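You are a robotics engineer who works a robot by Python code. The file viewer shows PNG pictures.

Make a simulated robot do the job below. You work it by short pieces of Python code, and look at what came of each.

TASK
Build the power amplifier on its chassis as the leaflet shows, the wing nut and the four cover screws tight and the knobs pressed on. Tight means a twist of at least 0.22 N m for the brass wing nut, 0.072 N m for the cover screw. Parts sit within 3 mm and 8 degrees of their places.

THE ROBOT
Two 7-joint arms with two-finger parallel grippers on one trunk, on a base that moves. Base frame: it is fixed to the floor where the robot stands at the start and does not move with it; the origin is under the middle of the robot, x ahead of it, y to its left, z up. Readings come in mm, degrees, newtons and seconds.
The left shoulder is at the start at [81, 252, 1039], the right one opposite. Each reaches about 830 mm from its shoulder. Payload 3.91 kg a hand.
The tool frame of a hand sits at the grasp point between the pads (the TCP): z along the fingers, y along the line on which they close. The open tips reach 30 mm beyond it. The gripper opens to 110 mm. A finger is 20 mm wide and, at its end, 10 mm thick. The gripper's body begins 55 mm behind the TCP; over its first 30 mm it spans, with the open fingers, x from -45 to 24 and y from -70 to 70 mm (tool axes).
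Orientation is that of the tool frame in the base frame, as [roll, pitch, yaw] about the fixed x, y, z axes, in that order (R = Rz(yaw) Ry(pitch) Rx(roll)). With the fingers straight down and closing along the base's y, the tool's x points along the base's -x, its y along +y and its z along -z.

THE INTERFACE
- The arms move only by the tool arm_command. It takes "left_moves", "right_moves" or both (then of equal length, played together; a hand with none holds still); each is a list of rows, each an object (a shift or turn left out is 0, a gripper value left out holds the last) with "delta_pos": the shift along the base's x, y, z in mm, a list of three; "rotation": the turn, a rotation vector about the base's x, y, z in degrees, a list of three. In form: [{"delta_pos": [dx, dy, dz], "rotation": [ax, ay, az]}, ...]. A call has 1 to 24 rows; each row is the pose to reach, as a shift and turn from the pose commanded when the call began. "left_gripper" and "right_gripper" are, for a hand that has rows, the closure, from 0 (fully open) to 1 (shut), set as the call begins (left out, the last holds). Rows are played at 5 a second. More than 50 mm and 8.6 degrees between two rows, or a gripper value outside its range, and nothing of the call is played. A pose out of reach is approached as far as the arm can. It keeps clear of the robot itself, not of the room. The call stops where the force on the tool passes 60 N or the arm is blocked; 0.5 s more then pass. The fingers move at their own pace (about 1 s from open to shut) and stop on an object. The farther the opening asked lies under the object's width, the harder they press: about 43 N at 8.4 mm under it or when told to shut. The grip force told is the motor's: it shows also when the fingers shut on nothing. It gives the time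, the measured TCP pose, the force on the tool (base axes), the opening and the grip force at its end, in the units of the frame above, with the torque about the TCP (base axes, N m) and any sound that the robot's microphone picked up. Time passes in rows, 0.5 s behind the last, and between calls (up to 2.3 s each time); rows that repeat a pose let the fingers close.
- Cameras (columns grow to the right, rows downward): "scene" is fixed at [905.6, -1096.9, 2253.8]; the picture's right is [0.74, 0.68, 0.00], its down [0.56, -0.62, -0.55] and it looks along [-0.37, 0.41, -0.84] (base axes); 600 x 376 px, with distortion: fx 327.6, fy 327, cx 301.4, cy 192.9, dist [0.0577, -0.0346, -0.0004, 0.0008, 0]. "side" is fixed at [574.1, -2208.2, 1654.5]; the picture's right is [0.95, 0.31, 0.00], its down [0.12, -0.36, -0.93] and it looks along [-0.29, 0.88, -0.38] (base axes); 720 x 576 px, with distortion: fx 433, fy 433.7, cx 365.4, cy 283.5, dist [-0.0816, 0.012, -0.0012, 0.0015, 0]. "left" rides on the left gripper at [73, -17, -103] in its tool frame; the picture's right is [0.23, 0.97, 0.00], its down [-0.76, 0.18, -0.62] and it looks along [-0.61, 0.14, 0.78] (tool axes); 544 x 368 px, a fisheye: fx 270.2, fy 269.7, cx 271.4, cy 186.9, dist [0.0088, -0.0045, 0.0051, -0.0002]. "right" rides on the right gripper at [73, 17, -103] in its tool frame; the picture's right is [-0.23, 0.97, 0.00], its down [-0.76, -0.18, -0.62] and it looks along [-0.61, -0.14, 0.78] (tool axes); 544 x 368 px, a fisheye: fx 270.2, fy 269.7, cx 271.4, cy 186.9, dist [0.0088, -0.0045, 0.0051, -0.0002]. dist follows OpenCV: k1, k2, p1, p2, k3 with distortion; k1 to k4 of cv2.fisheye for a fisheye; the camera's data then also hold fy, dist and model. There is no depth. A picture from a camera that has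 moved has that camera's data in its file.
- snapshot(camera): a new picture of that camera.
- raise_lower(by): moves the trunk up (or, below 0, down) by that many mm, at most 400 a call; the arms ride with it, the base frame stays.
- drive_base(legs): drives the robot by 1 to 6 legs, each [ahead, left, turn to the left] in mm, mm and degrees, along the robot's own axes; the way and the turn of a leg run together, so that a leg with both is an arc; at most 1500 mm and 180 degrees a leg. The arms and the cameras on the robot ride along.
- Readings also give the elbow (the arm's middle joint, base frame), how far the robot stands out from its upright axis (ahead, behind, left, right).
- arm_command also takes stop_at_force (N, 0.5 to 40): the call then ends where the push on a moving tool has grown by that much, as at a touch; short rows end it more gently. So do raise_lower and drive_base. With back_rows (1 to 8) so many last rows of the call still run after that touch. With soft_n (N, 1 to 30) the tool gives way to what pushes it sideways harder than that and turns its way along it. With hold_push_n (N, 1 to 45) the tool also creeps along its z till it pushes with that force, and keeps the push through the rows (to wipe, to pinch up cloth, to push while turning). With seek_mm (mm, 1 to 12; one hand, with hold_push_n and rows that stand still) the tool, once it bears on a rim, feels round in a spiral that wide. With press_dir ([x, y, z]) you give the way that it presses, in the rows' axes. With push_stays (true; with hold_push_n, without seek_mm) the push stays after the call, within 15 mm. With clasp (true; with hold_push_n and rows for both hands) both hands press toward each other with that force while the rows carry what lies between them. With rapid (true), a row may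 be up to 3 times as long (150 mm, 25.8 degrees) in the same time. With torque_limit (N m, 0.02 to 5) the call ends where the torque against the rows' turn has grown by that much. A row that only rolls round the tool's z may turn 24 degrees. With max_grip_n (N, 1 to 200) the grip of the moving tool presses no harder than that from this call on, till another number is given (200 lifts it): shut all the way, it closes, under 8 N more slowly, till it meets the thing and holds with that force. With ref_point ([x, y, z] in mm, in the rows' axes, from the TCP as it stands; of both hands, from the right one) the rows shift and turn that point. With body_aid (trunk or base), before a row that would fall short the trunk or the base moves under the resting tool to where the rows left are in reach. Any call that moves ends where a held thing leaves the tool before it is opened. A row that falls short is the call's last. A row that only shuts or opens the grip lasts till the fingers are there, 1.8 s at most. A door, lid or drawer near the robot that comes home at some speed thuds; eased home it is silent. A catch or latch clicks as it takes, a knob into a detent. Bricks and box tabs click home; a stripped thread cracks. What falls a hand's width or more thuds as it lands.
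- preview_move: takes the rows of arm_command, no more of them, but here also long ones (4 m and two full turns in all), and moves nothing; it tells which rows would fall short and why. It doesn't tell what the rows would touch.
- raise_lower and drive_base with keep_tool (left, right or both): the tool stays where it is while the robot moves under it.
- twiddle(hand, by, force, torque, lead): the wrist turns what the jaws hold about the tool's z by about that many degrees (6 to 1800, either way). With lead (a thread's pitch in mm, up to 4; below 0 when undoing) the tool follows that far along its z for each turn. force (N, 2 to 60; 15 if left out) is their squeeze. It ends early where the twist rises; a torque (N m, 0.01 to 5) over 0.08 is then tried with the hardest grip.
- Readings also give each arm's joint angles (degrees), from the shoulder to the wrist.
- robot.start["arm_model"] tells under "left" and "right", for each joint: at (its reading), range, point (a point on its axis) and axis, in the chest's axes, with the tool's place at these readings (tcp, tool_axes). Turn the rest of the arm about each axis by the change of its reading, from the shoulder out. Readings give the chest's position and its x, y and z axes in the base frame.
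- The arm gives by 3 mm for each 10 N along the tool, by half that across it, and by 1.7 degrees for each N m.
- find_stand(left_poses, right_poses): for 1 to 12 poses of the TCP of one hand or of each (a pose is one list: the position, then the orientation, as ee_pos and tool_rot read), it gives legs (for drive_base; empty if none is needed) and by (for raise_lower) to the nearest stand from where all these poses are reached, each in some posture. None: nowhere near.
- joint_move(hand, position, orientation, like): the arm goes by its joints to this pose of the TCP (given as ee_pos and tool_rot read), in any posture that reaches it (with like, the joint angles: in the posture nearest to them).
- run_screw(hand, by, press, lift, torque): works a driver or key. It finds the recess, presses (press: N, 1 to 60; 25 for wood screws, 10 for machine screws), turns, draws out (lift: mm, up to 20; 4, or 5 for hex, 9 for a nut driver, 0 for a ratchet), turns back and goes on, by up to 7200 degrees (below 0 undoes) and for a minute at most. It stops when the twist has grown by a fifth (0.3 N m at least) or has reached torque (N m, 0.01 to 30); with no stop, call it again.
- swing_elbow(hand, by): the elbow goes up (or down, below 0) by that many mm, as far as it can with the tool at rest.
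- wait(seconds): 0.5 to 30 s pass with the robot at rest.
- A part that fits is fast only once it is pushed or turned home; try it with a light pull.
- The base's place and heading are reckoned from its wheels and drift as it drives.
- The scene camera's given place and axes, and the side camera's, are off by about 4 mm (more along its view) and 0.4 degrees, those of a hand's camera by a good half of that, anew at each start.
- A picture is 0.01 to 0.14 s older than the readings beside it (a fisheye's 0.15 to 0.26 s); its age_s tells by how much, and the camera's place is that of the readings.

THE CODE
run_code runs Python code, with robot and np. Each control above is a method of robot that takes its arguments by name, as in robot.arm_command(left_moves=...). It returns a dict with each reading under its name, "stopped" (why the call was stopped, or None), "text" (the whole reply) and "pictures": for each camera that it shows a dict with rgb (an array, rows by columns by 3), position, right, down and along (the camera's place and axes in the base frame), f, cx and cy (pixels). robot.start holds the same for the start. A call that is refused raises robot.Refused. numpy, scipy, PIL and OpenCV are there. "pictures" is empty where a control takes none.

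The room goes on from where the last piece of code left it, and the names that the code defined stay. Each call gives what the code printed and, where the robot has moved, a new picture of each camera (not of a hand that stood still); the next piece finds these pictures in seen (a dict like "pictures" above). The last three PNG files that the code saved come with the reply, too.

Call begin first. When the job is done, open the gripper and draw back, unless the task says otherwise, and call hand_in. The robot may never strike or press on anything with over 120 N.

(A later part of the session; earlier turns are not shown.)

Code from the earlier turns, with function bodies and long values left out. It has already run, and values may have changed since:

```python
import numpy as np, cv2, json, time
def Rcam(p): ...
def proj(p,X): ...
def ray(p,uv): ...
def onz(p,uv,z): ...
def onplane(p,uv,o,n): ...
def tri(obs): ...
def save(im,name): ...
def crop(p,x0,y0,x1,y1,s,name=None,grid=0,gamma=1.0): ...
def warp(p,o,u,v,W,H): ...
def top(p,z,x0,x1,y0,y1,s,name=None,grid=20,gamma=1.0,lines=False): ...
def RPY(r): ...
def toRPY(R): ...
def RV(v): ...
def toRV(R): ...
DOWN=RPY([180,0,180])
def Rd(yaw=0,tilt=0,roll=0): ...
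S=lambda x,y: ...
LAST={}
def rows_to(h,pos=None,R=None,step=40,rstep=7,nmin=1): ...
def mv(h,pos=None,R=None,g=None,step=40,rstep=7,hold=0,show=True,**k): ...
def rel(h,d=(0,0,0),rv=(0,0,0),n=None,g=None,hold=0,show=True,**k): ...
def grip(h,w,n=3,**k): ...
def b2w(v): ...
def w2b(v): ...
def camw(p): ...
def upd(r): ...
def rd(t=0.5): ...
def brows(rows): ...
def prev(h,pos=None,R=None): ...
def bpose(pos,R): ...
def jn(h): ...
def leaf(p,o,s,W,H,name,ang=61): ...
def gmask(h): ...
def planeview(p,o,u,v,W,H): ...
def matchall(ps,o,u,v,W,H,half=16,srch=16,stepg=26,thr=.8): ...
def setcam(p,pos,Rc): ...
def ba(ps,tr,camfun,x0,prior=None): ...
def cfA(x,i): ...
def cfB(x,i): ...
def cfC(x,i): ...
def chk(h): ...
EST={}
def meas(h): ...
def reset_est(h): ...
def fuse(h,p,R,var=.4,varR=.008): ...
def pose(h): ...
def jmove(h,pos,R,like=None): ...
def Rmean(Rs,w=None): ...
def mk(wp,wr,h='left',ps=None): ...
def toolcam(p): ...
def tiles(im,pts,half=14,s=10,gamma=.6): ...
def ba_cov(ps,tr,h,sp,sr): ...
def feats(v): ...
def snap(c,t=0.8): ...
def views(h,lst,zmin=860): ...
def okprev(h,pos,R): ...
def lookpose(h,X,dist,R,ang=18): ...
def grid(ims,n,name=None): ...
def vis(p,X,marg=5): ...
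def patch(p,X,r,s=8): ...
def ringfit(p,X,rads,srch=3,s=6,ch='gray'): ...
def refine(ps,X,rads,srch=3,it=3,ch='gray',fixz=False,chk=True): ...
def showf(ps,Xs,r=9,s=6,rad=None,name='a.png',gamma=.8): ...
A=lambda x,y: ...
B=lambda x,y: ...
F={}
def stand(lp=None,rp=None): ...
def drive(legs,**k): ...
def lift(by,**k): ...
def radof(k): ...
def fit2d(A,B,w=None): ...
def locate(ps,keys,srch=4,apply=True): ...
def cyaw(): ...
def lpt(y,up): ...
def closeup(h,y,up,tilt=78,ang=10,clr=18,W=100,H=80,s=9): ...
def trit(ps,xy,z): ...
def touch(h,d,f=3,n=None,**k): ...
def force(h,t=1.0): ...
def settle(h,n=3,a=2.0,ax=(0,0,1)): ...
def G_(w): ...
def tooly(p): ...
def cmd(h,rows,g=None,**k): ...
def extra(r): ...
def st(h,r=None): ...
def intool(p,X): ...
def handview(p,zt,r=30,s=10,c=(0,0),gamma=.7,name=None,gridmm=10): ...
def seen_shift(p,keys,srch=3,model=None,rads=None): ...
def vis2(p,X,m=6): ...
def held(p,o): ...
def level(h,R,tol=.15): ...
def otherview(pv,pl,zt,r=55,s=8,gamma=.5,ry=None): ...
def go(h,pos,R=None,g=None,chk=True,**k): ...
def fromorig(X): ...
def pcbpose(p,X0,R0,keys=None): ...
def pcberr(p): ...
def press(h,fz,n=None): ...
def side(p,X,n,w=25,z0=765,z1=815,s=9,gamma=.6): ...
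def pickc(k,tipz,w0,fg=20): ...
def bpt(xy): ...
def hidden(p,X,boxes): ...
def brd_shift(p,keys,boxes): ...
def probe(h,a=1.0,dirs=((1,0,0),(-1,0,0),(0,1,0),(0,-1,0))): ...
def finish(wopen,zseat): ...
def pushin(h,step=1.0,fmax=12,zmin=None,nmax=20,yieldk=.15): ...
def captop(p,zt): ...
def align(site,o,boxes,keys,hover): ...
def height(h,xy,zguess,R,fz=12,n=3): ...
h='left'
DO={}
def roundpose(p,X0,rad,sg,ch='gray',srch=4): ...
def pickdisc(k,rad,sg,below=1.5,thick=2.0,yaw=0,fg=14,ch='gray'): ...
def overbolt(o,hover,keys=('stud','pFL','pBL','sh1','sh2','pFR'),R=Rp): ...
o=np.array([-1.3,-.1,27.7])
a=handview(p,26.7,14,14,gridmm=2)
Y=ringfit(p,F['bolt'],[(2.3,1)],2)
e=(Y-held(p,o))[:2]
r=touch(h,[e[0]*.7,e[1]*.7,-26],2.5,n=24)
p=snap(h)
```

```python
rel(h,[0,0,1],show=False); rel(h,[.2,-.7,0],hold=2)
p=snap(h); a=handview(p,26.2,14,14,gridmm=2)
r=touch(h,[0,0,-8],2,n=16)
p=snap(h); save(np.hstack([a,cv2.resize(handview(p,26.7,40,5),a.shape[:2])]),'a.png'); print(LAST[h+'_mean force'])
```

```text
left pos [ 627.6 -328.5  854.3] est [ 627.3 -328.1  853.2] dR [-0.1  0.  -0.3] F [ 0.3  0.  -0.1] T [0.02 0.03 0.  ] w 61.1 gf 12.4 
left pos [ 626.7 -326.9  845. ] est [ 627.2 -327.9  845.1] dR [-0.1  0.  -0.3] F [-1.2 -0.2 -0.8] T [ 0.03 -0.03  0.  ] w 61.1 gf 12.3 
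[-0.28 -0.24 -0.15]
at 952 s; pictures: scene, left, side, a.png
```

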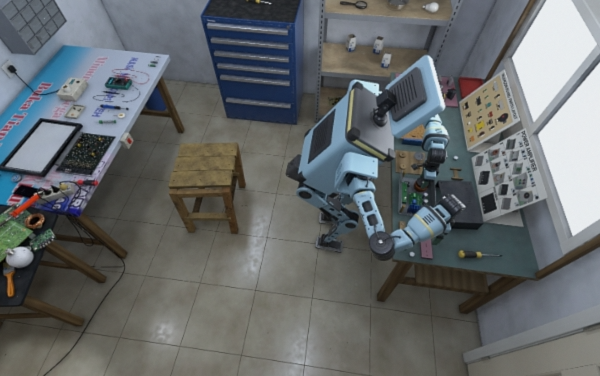

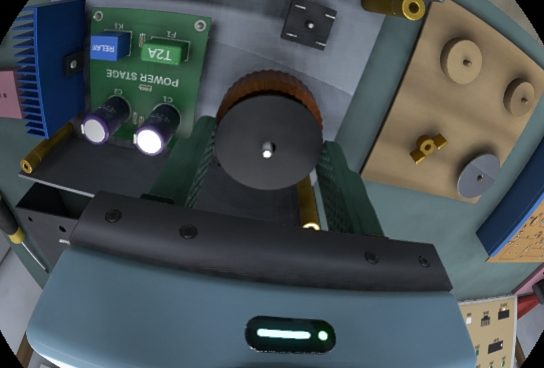

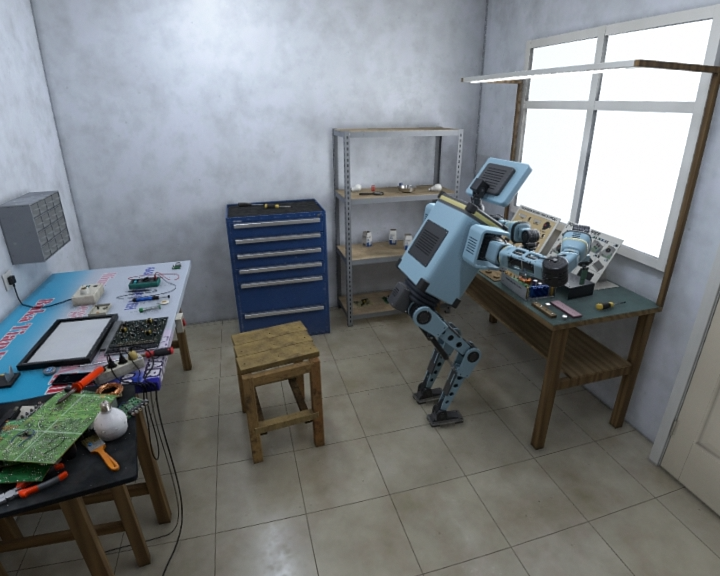

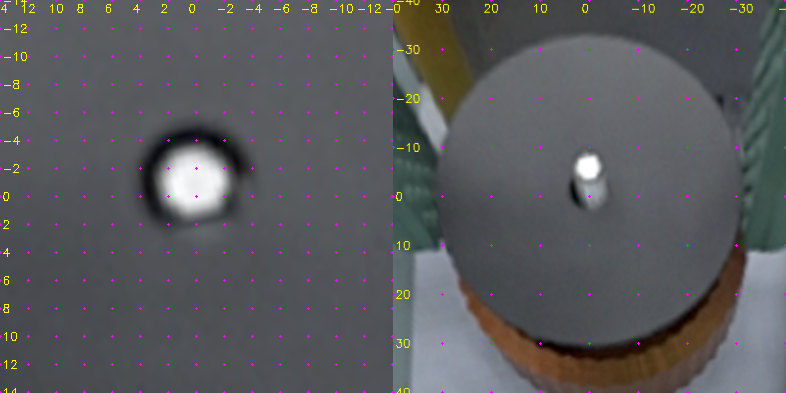

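```python
r=touch(h,[0,-.4,-15],2.5,n=20); print(force(h))
grip(h,68,n=6)
r=rel(h,[0,0,40],n=10,stop_at_force=4); assert not r['stopped']
go(h,[628,-327,895],Rd(0),g=G_(110))
pz=snap(h); top(pz,807.5,585,675,-375,-285,6,'b.png',grid=10,gamma=.7)
o3=pickdisc('disc',28.2,1,thick=2.0,ch=(-1,0,1))
```

```text
left pos [ 627.2 -328.8  834.7] est [ 627.2 -328.1  834.7] dR [ 0.   0.  -0.3] F [ 0.9 -0.5 -0.4] T [0.01 0.02 0.  ] w 61.1 gf 12.6 TOUCH in row 17
[ 0.2  -0.02  0.31]
left pos [ 627.2 -328.8  834.7] est [ 627.2 -328.3  834.7] dR [-0.1  0.  -0.3] F [-0.1  0.  -0.1] T [-0.01 -0.01  0.02] w 68.1 gf 0.1 
left pos [ 626.2 -329.9  874.7] est [ 627.1 -328.5  874.7] dR [-0.1  0.  -0.3] F [-1.1  1.1  0.8] T [0.   0.   0.03] w 68.1 gf 0.0 
centre [ 631.47 -110.89  776.22]
left pos [ 631.6 -111.6  802.2] est [ 631.5 -111.   802.7] dR [0.3 0.1 0. ] F [ 0.3  0.1 -0.3] T [ 0.01 -0.02  0.  ] w 67.9 gf 0.0 
in tool [-0.72  0.02 26.62]
left pos [ 632.5 -111.   803.1] est [ 632.1 -111.   802.8] dR [0.3 0.1 0. ] F [ 0.   0.2 -0.2] T [-0.03 -0.01 -0.02] w 55.6 gf 11.8 
left pos [ 632.1 -109.7  816.4] est [ 632.2 -110.8  816.7] dR [0.3 0.1 0. ] F [ 0.4  0.1 -0.4] T [ 0.   -0.01  0.  ] w 55.6 gf 11.7 
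held [ 1.01 -0.08 26.49] F [ 0.16  0.08 -0.2 ] 55.6
at 980 s; pictures: scene, left, side, b.png, a.png
```

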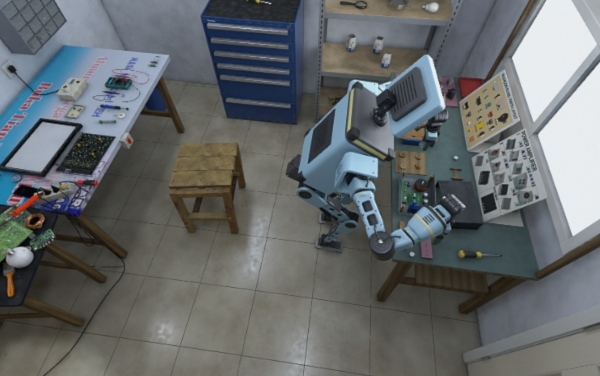

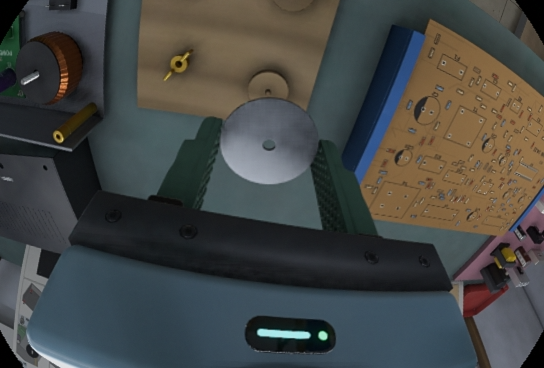

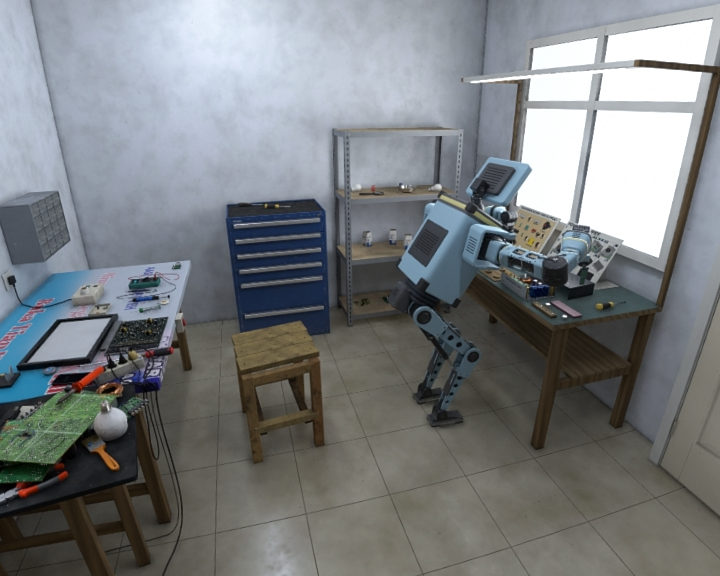

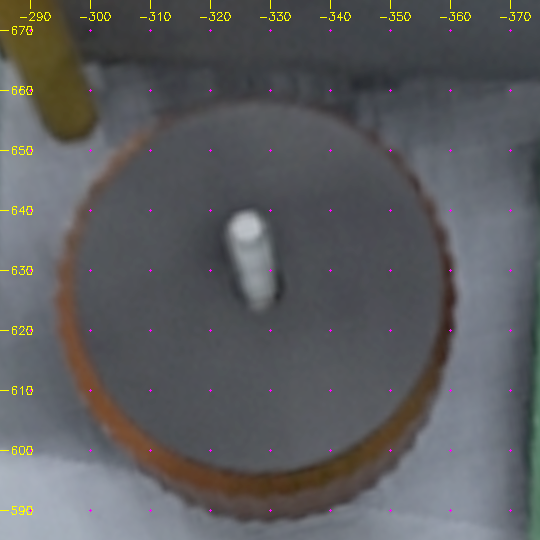

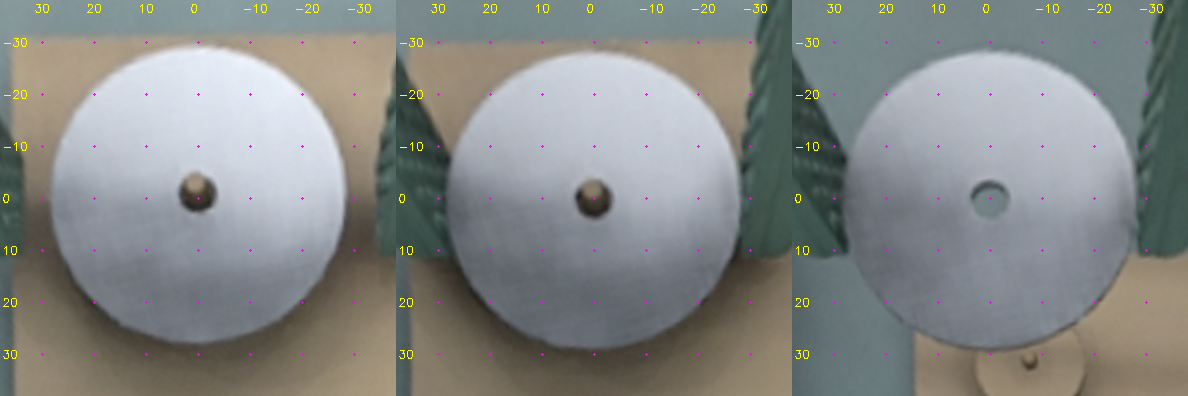

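```python
o=np.array([.2,-.1,27.5]); F['bolt'][1]-=.5
p=overbolt(o,866,keys=('stud',))
r=touch(h,[0,0,-10.3],1.5,n=12)
p=snap(h); zt=intool(p,F['bolt'])[2]; print(zt,intool(p,F['bolt']))
save(np.hstack([handview(p,26.5,10,20,gridmm=2,gamma=1),handview(p,zt,10,20,gridmm=2,gamma=1)]),'a.png')
```

```text
{'stud': array([ 0.1, -0.2])}
{'stud': array([ 0.5, -0.2])}
err [array([ 0.12, -0.33]), array([ 0.1 , -0.16])]
left pos [ 628.8 -327.1  855.7] est [ 629.  -328.3  855.5] dR [-0.1  0.1  0. ] F [ 0.5 -0.3 -0.5] T [ 0.04  0.02 -0.02] w 55.6 gf 11.7 
28.669848033312714 [ 0.16  0.01 28.67]
at 991 s; pictures: scene, left, side, a.png
```

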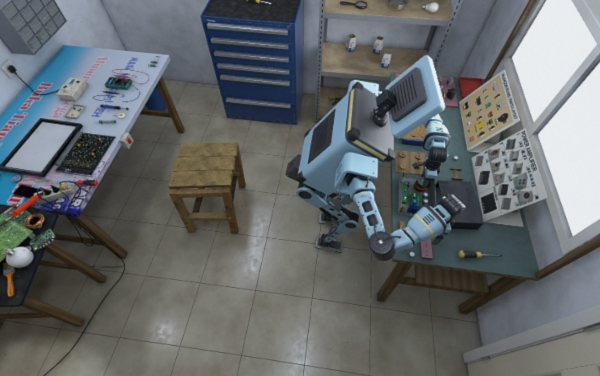

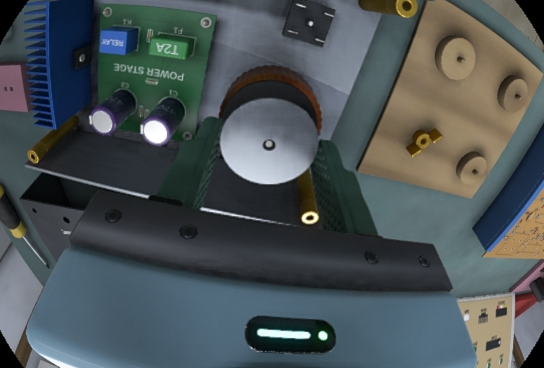

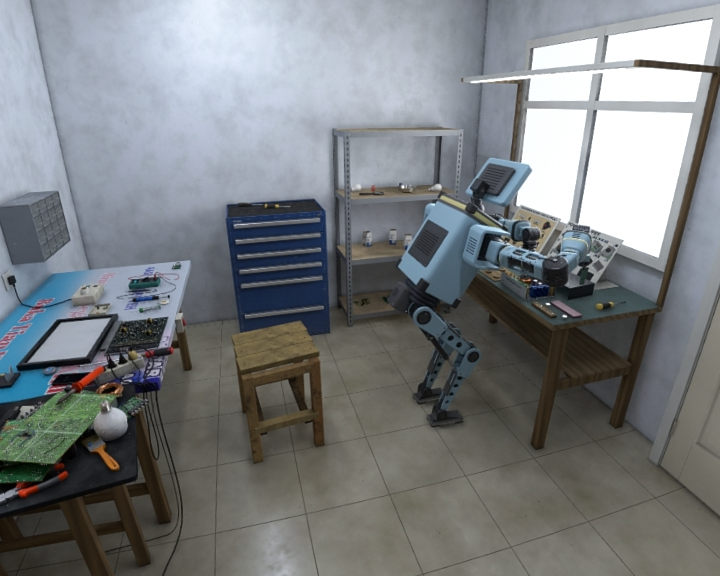

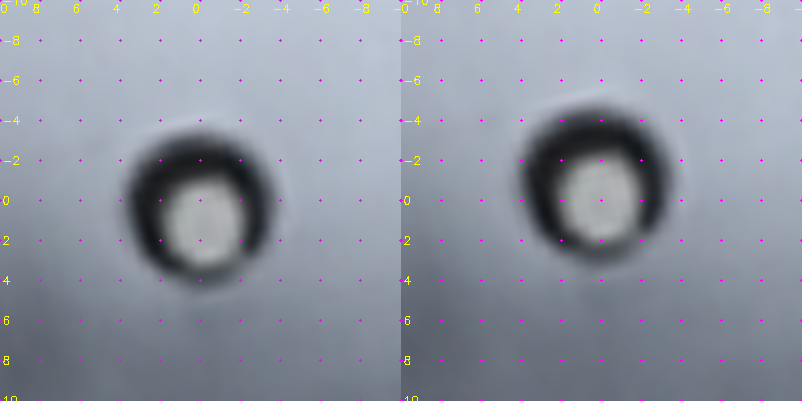

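```python
rel(h,[.3,0,0],hold=1,show=False)
r=touch(h,[0,0,-9],2,n=18)
if not r['stopped']: r=touch(h,[0,0,-14],2.5,n=20)
p=snap(h); handview(p,26.5,36,7,name='a.png'); print(LAST[h+'_mean force'])
```

```text
left pos [ 628.7 -328.3  853.1] est [ 629.3 -328.4  853.1] dR [-0.1  0.1  0. ] F [ 1.1  0.4 -0.6] T [-0.01 -0.   -0.01] w 55.6 gf 11.4 TOUCH in row 7 
[ 0.25  0.07 -0.13]
at 995 s; pictures: scene, side, a.png
```

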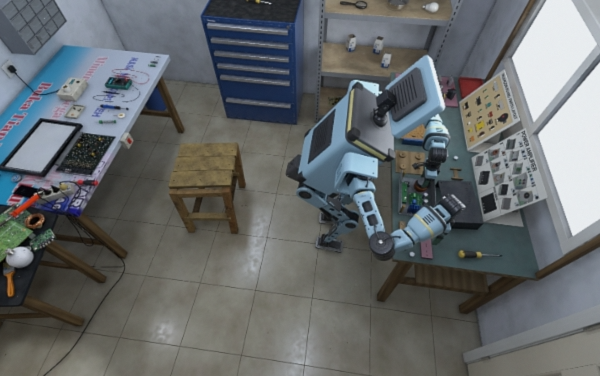

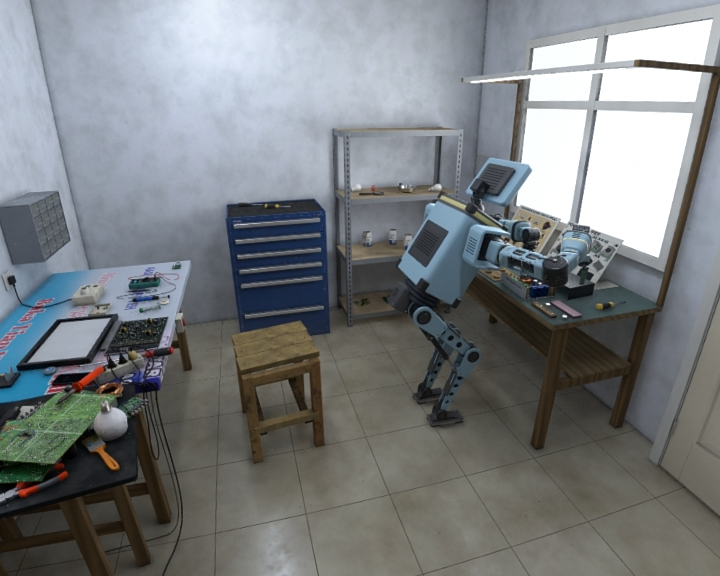

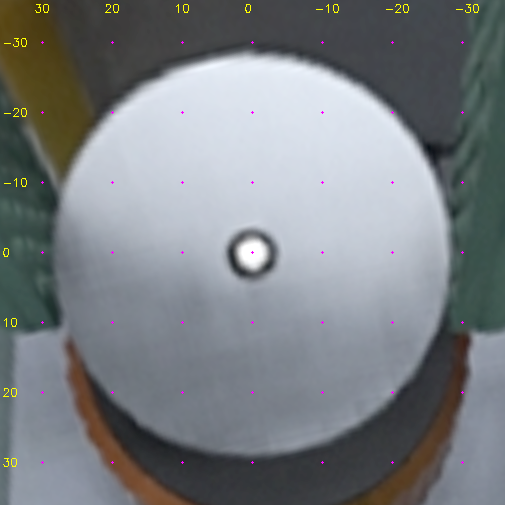

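```python
r=touch(h,[0,0,-8],3,n=16)
if not r['stopped']: r=touch(h,[0,0,-12],3,n=20)
p=snap(h); handview(p,26.5,36,7,name='a.png'); print(LAST[h+'_mean force'])
```

```text
left pos [ 630.3 -328.1  845.9] est [ 629.4 -328.3  845.3] dR [-0.1  0.1  0. ] F [0.1 0.1 1.2] T [ 0.01 -0.03 -0.02] w 55.6 gf 11.6 
left pos [ 628.9 -328.7  836.4] est [ 629.4 -328.3  836.4] dR [-0.   0.1  0. ] F [-1.  -0.8  0.7] T [ 0.01  0.02 -0.03] w 55.6 gf 12.2 TOUCH in row 15
[-0.1  -0.62  0.22]
at 1002 s; pictures: scene, left, side, a.png
```

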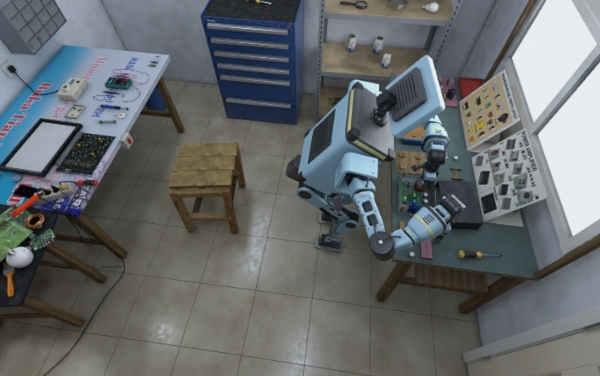

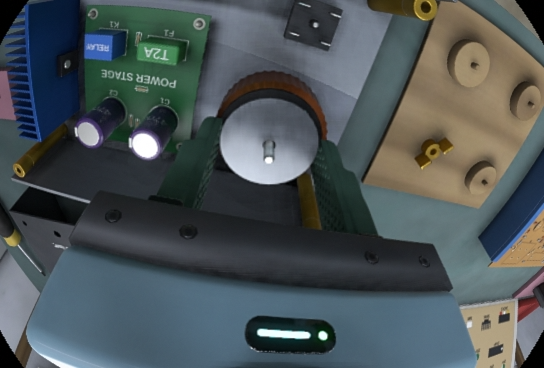

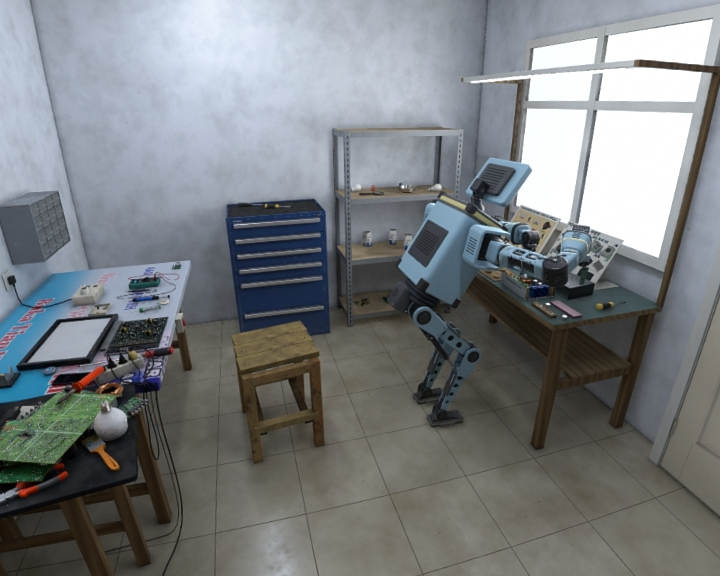

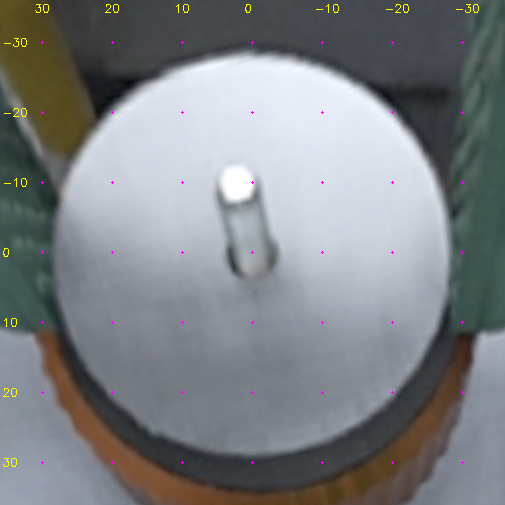

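```python
rel(h,[0,0,.5],show=False); grip(h,62,n=6,show=False)
r=rel(h,[0,0,40],n=10,stop_at_force=4,show=False); assert not r['stopped']
go(h,[628,-327,895],Rd(0),g=G_(110))
pz=snap(h); Y=ringfit(pz,[628,-328,808.5],[(28,1)],3); print('disc',Y,F['bolt'])
XN=fromorig(DO['nut'])
NV=views(h,[(XN,190,-35,-14,0),(XN,195,54,25,0),(XN,195,-35,15,0)],zmin=815)
X,ob=refine(NV,XN,[(2.8,-1),(7.8,1)],3,ch=(1,0,0)); print(X,[o[2][:2] for o in ob]); XN=X
a=top(NV[0],XN[2]+8,XN[0]-25,XN[0]+25,XN[1]-25,XN[1]+25,9,grid=5,gamma=.8)
b=side(NV[1],XN,RV([0,0,54.3])@[1,0,0],25,755,805,9,.8)
save(np.hstack([a,b]),'a.png')
```

```text
disc [ 627.82 -328.61  808.5 ] [ 628.54 -328.43  826.82]
[ 619.92 -192.02  774.48] [array([ 619.65, -191.7 ]), array([ 620.36, -192.24]), array([ 619.84, -192.14])]
at 1019 s; pictures: scene, left, side, a.png
```

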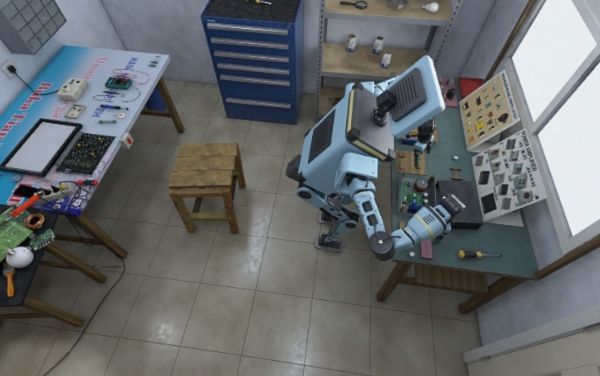

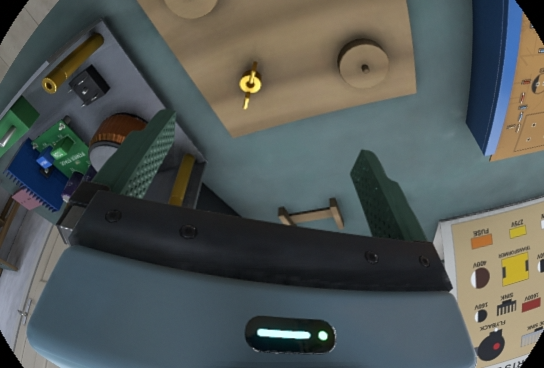

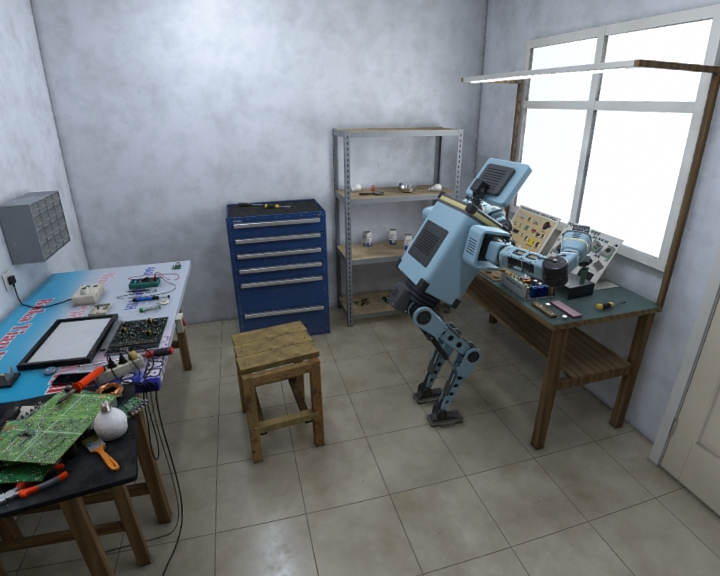

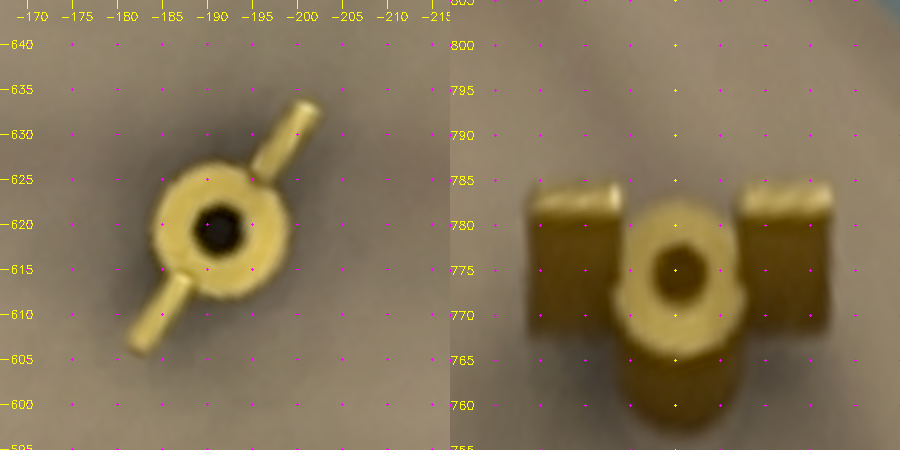

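```python
Rg=Rd(54.1)
go(h,[XN[0],XN[1],850],Rg,g=G_(48)); go(h,[XN[0],XN[1],818],Rg); jn(h)
r=mv(h,[XN[0],XN[1],799],Rg,step=2.5,stop_at_force=3); assert not r['stopped']
def nutfit(p,X): return ringfit(p,X,[(2.8,-1),(7.5,1)],3,ch=(1,0,0))
p0=snap(h); Y=nutfit(p0,XN); e=(Y-held(p0,[0,0,24.5]))[:2]; print(intool(p0,Y),e)
if np.linalg.norm(e)>.3: rel(h,[e[0],e[1],0],hold=1,show=False)
p0=snap(h); print(intool(p0,nutfit(p0,XN)))
grip(h,0,n=7,max_grip_n=22); p1=snap(h); zt=p1['tcp'][2]-XN[2]
rel(h,[0,0,15],n=5,hold=2); p_,_=pose(h); go(h,[p_[0],p_[1],895],None,step=20); p2=snap(h)
on=intool(p2,nutfit(p2,held(p2,[0,0,zt]))); print(on,LAST[h+'_width'])
grid([handview(p,zt,22,9,gridmm=5) for p in(p0,p1,p2)],3,'a.png')
```

```text
left joints [128.3, 27.7, -104.7, 115.8, 89.5, -76.9, 141.2] elbow [ 575.61  106.17 1078.1 ]
left pos [ 620.2 -192.8  800.2] est [ 620.  -192.1  799.2] dR [ 0.2  0.2 53.9] F [0.3 0.6 0.3] T [ 0.03 -0.04  0.02] w 52.1 gf 0.1 
[-0.57  0.37 24.8 ] [0.04 0.67]
[-0.56  0.37 24.8 ]
left pos [ 620.3 -192.7  800.2] est [ 620.  -191.5  799.1] dR [ 0.2  0.2 53.9] F [-0.  -0.   0.1] T [-0.01  0.02 -0.01] w 33.0 gf 19.4 
left pos [ 619.8 -191.4  815.2] est [ 619.9 -191.5  814.3] dR [ 0.2  0.2 53.9] F [-0.5 -0.3 -0. ] T [ 0.    0.02 -0.03] w 33.0 gf 19.3 
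[-0.91  0.14 24.76] 33.0
at 1038 s; pictures: scene, left, side, a.png
```

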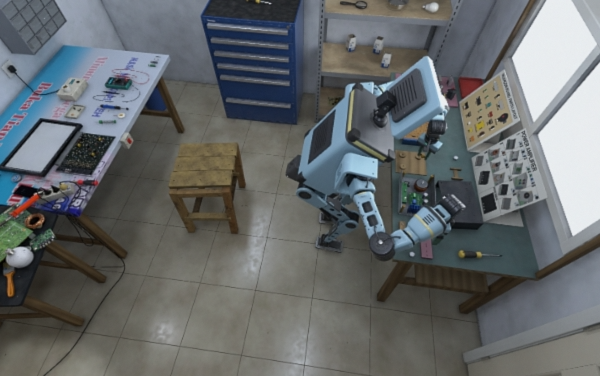

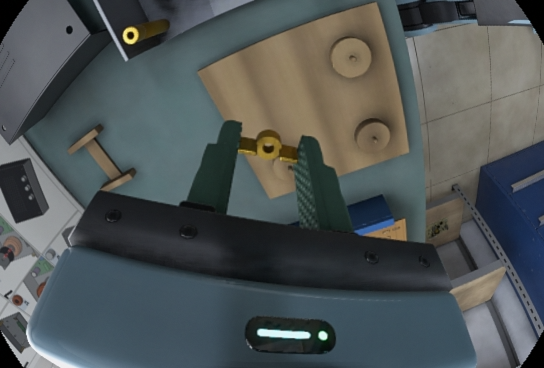

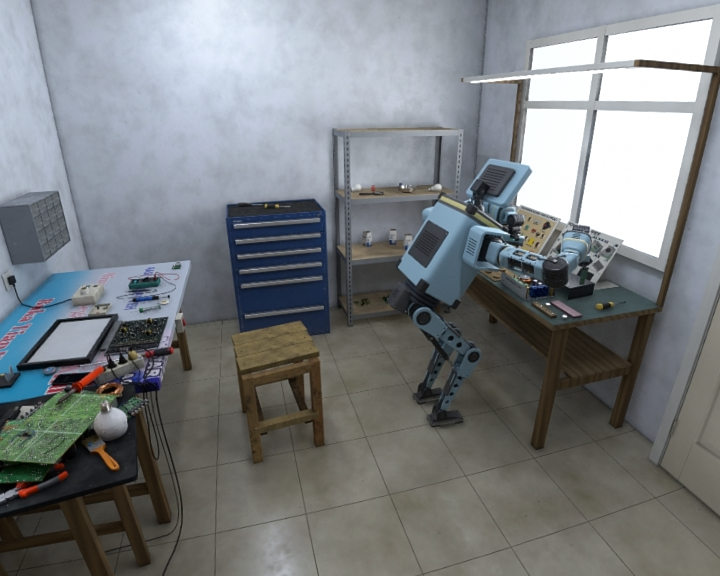

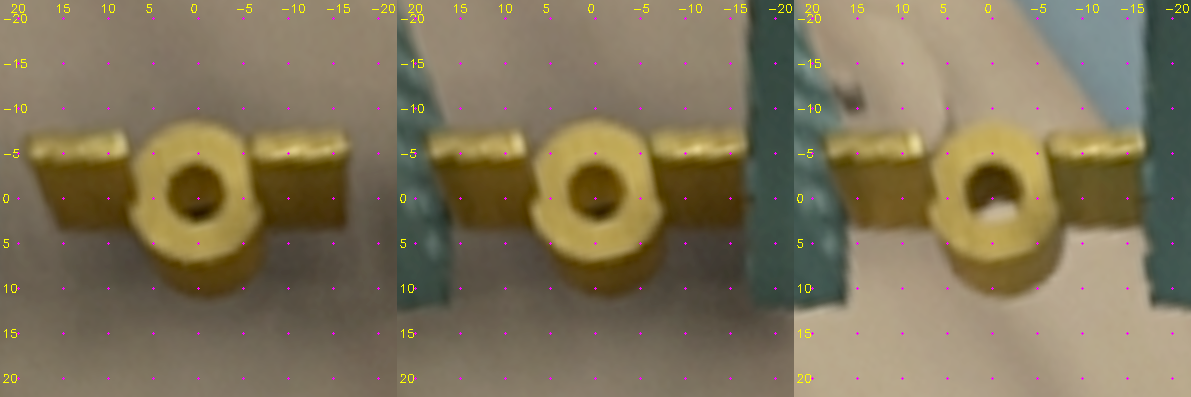

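```python
on=np.array([-.9,0,33.]); Rn=Rd(50); b=F['bolt'].copy(); off=Rn@on
go(h,[b[0]-off[0],b[1]-off[1],900],Rn,step=20); jn(h); print(level(h,Rn,.12))
E=[]
go(h,[b[0]-off[0],b[1]-off[1],888],None)
for i in range(3):
    rel(h,[0,0,-1.5],show=False); p=snap(h); Y=ringfit(p,b,[(2.2,1)],2); E.append((Y-held(p,on))[:2]); print(Y,E[-1],toRPY(p['Rt']@DOWN.T))
showf([p],[b],r=10,s=12,rad=2.2)
e=np.mean(E,0); r=rel(h,[e[0],e[1],-19],n=6,hold=1)
r=touch(h,[0,0,-12],2.5,n=20)
p=snap(h); handview(p,24.8,22,12,gridmm=5,name='b.png'); print(LAST[h+'_mean force'],intool(p,b))
```

```text
left joints [134.5, 4.9, -96.4, 96.2, 101.2, -83.5, 139.8] elbow [ 595.97  -25.72 1119.7 ]
[-0.04  0.07 -0.01]
[ 628.54 -328.36  826.82] [0.42 0.34] [-0.01 -0.06 50.03]
[ 629.02 -328.02  826.82] [0.29 0.16] [ 0.   -0.07 50.04]
[ 629.3  -327.59  826.82] [0.69 0.81] [-0.04 -0.09 49.98]
left pos [ 626.9 -328.5  864.1] est [ 628.3 -328.7  864.4] dR [-0.  -0.1 50. ] F [ 0.1 -0.1 -0.4] T [-0.    0.01  0.03] w 33.0 gf 19.2 
left pos [ 628.7 -328.2  852.8] est [ 628.3 -328.6  852.4] dR [-0.  -0.1 50. ] F [0.7 0.3 0.9] T [ 0.03 -0.01  0.  ] w 33.0 gf 19.2 
[ 0.18 -0.07 -0.15] [-0.4  -0.28 25.81]
at 1052 s; pictures: scene, left, side, a.png, b.png
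```

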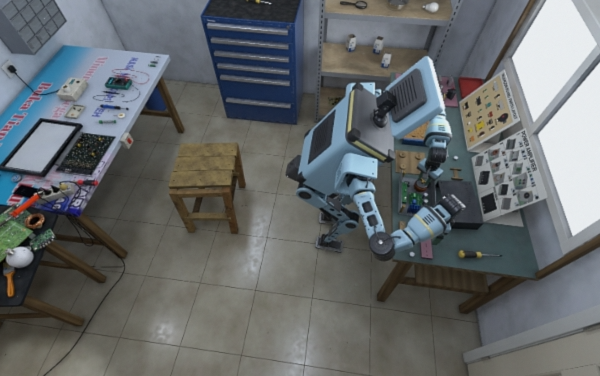

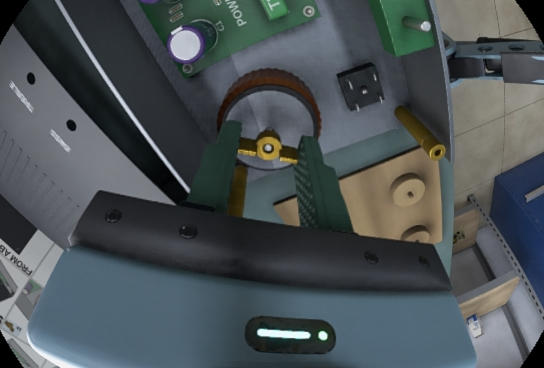

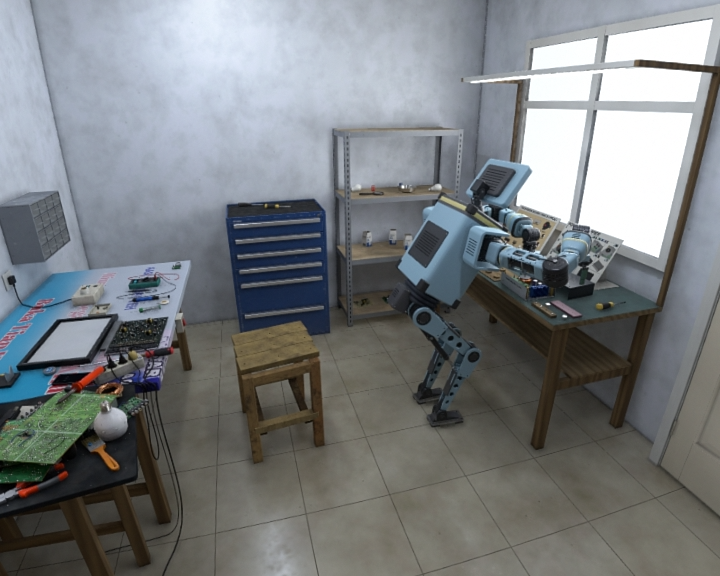

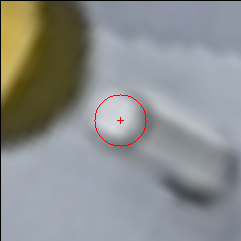

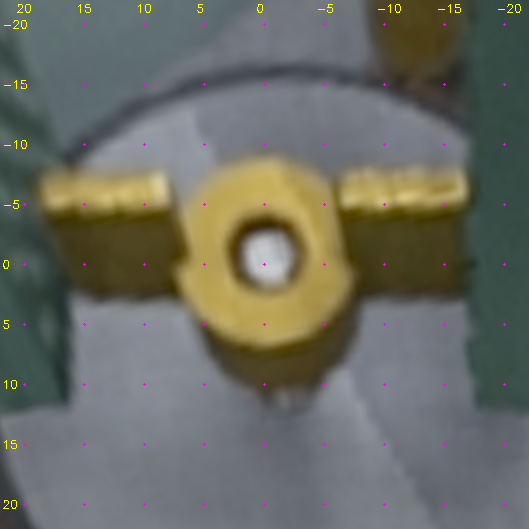

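```python
r=touch(h,[0,0,-13],3,n=24); print(force(h))
p=snap(h); handview(p,24.8,22,12,gridmm=5,name='b.png'); print(LAST[h+'_mean force'],intool(p,b),held(p,on))
```

```text
left pos [ 628.9 -328.7  845.5] est [ 628.2 -328.7  845.5] dR [-0.  0. 50.] F [ 1.2 -0.3  0.9] T [0.01 0.04 0.04] w 33.0 gf 19.3 TOUCH in row 11
[0.13 0.33 0.1 ]
[ 0.11 -0.09  0.12] [-0.04 -0.31 18.93] [ 628.87 -327.57  812.75]
at 1057 s; pictures: scene, left, side, b.png
```

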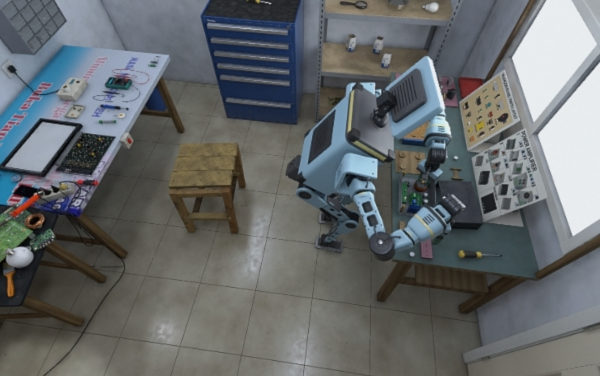

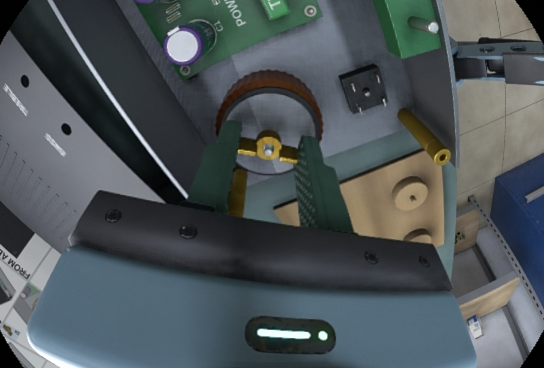

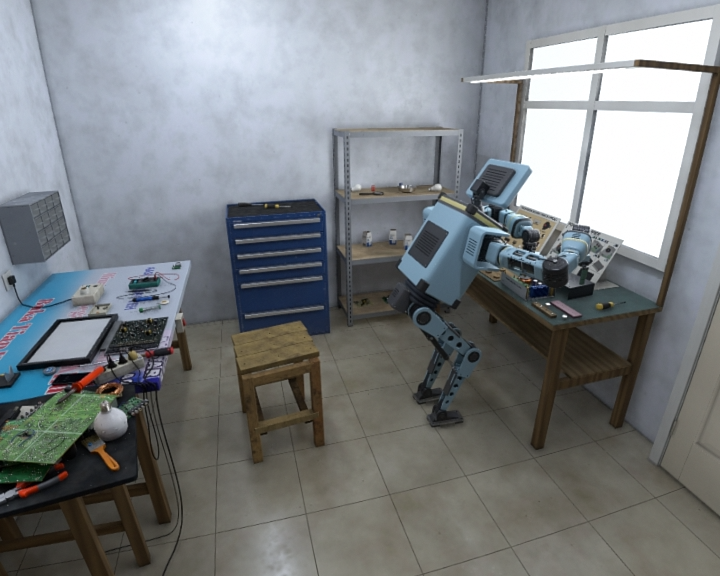

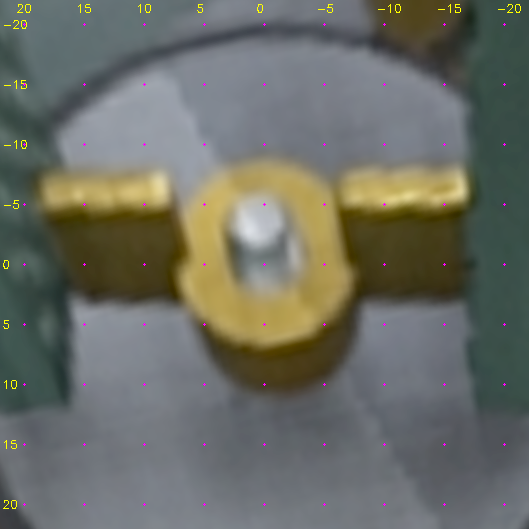

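```python
def torq(h,n=6):
    T=[];Fz=[]
    for i in range(n): r=rd(.5); T.append(r[h+'_ft_torque']); Fz.append(r[h+'_mean force'])
    return np.mean(T,0),np.mean(Fz,0)
def yawof(h): return toRPY(meas(h)[1]@DOWN.T)[2]
def turn(h,deg,o,pitch=1.0,per=4.0,lim=.13,dz=0):
    R=pose(h)[1]; ref=R@np.array([o[0],o[1],0.]); n=int(np.ceil(abs(deg)/per))
    k=dict(ref_point=ref)
    if lim: k['torque_limit']=lim
    p0,R0=pose(h); P0=EST[h]['P']
    r=rel(h,[0,0,deg/360*pitch+dz],[0,0,deg],n=n,show=False,**k)
    return r
rel(h,[0,0,-1.2],n=2,hold=2)
for i in range(2):
    r=turn(h,-90,on); T,f=torq(h,3); print(yawof(h),meas(h)[0],f,T,r['stopped'])
    if r['stopped']: break
jn(h); p=snap(h); handview(p,24.8,22,12,gridmm=5,name='b.png')
```

```text
left pos [ 628.9 -328.7  845.5] est [ 628.2 -328.4  844.4] dR [ 0.1 -0.1 50. ] F [-0.4  2.7  2.6] T [0.   0.02 0.01] w 33.0 gf 19.5 
-39.70000000000001 [ 628.61 -326.45  846.9 ] [0.43 0.72 3.72] [0.03 0.01 0.03] None
-129.9 [ 628.59 -328.12  845.6 ] [ 0.09 -0.02  3.6 ] [0.   0.01 0.04] None
left joints [126.3, 5.3, -96.8, 96.6, 92.8, -83.0, -39.1] elbow [ 601.62  -24.41 1072.9 ]
at 1071 s; pictures: scene, left, side, b.png
```

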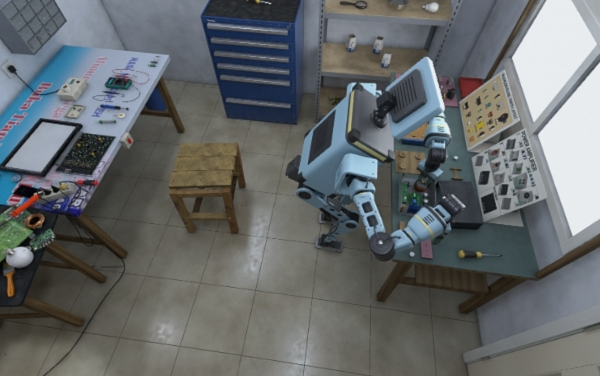

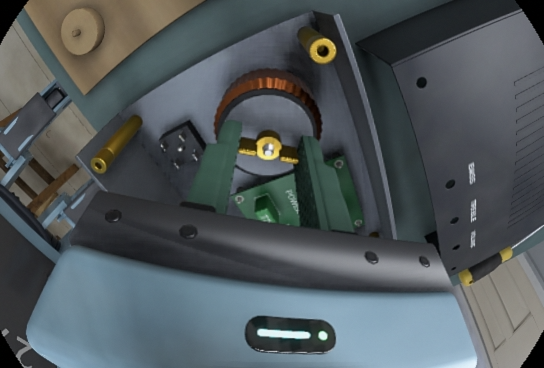

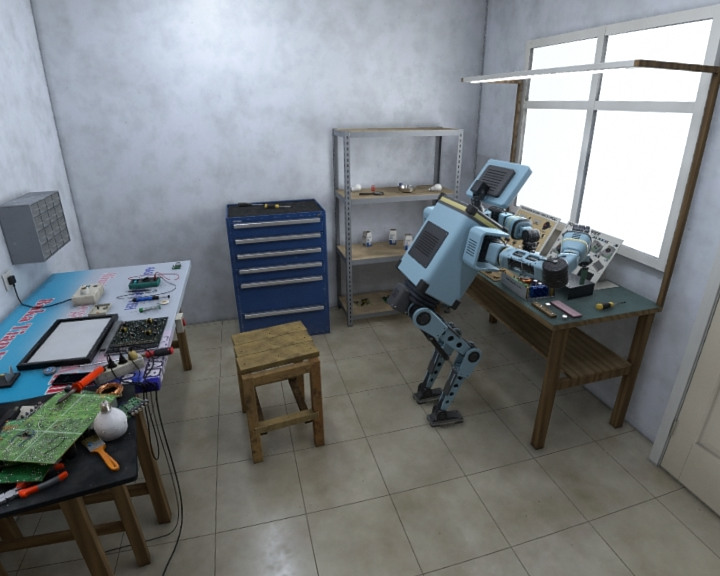

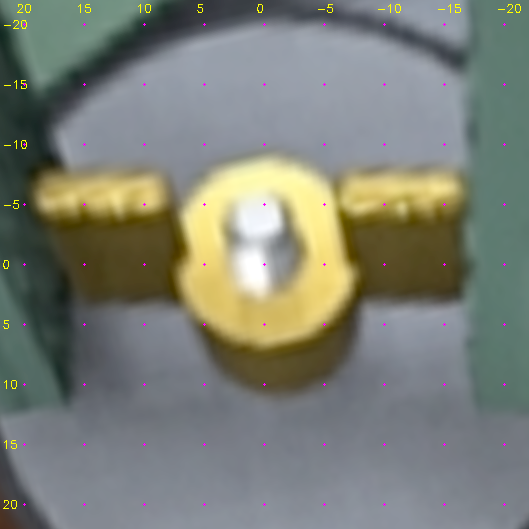

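```python
r=rel(h,[0,0,1.2],n=2,hold=3); r=rel(h,[0,0,1.3],n=2,hold=3); r=rel(h,[0,0,-1.3],n=2,hold=3)
```

```text
left pos [ 628.6 -328.1  845.6] est [ 629.3 -327.1  845.1] dR [   0.1   -0.2 -129.9] F [-0.1 -0.1  0.9] T [-0.01  0.01  0.01] w 33.0 gf 20.0 
left pos [ 628.6 -328.1  845.6] est [ 629.3 -327.1  846.4] dR [   0.1   -0.2 -129.9] F [ 0.2 -0.1 -2.4] T [-0.03  0.02  0.  ] w 33.0 gf 19.1 
left pos [ 628.6 -328.1  845.6] est [ 629.3 -327.1  845.1] dR [   0.1   -0.2 -129.9] F [ 0.  -0.1 -0.2] T [ 0.03  0.01 -0.01] w 33.0 gf 19.2
at 1075 s; pictures: scene, side
```

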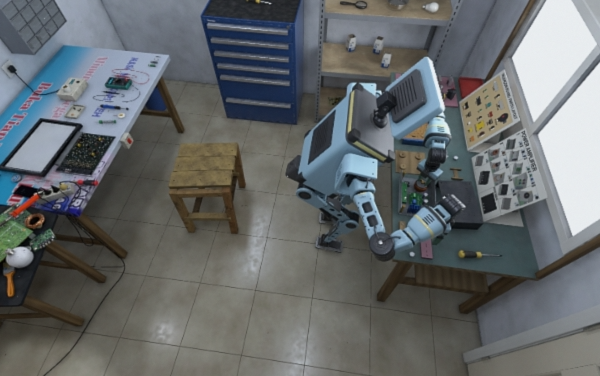

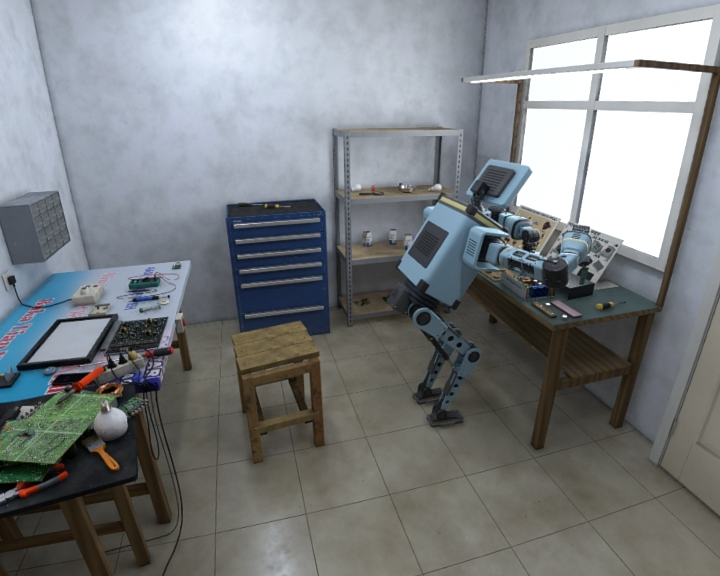

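```python
AX=np.array([628.7,-327.9]); ZN=845.2
def regrip(back=180,fg=22):
    grip(h,46,n=5,show=False)
    p_,R_=pose(h); rel(h,[AX[0]-p_[0],AX[1]-p_[1],ZN-p_[2]],show=False)
    r=rel(h,rv=[0,0,back/2],n=6,show=False); r=rel(h,rv=[0,0,back/2],n=6,hold=2,show=False)
    grip(h,0,n=6,max_grip_n=fg,show=False)
tot=180; done=False
for s_ in range(4):
    regrip(); print('gripped w',LAST[h+'_width'],'F',LAST[h+'_mean force'],'yaw',yawof(h))
    for i in range(2):
        y0=yawof(h); r=turn(h,-90,(0,0)); T,f=torq(h,3); d=(y0-yawof(h))%360; tot+=d; ZN-=d/360
        print('  total',round(tot),'z',meas(h)[0][2],f,T,r['stopped'])
        if r['stopped'] or abs(T[2])>.1: done=True; break
    if done: break
p=snap(h); handview(p,24.8,22,12,gridmm=5,name='b.png'); print(intool(p,b))
```

```text
gripped w 33.0 F [-0.06 -0.02  0.  ] yaw 50.199999999999996
  total 270 z 846.8 [-0.02 -0.2  -0.27] [-0.03  0.01  0.02] None
  total 360 z 845.6 [-0.07 -0.1  -0.  ] [ 0.01  0.02 -0.01] None
gripped w 33.0 F [-0.01 -0.34  0.08] yaw 50.10000000000002
  total 450 z 844.7 [ 0.08  0.05 -0.02] [-0.01 -0.    0.02] None
  total 540 z 843.8 [2.23 2.65 0.69] [-0.02 -0.06  0.  ] None
gripped w 33.1 F [0.   0.15 0.06] yaw 50.199999999999996
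  total 630 z 843.4 [ 0.08 -0.26 -0.24] [0.04 0.   0.01] None
  total 720 z 843.2 [-1.67 -3.65 -0.22] [-0.02  0.03  0.01] None
gripped w 33.0 F [ 1.67 -0.14 -0.07] yaw 50.2
  total 810 z 842.5 [ 3.66 -2.67 -0.02] [ 0.01 -0.05  0.01] None
  total 900 z 842.2 [ 1.13 -3.22  0.28] [0.01 0.   0.02] None
[-0.27  0.47 15.79]
at 1157 s; pictures: scene, side, b.png
```

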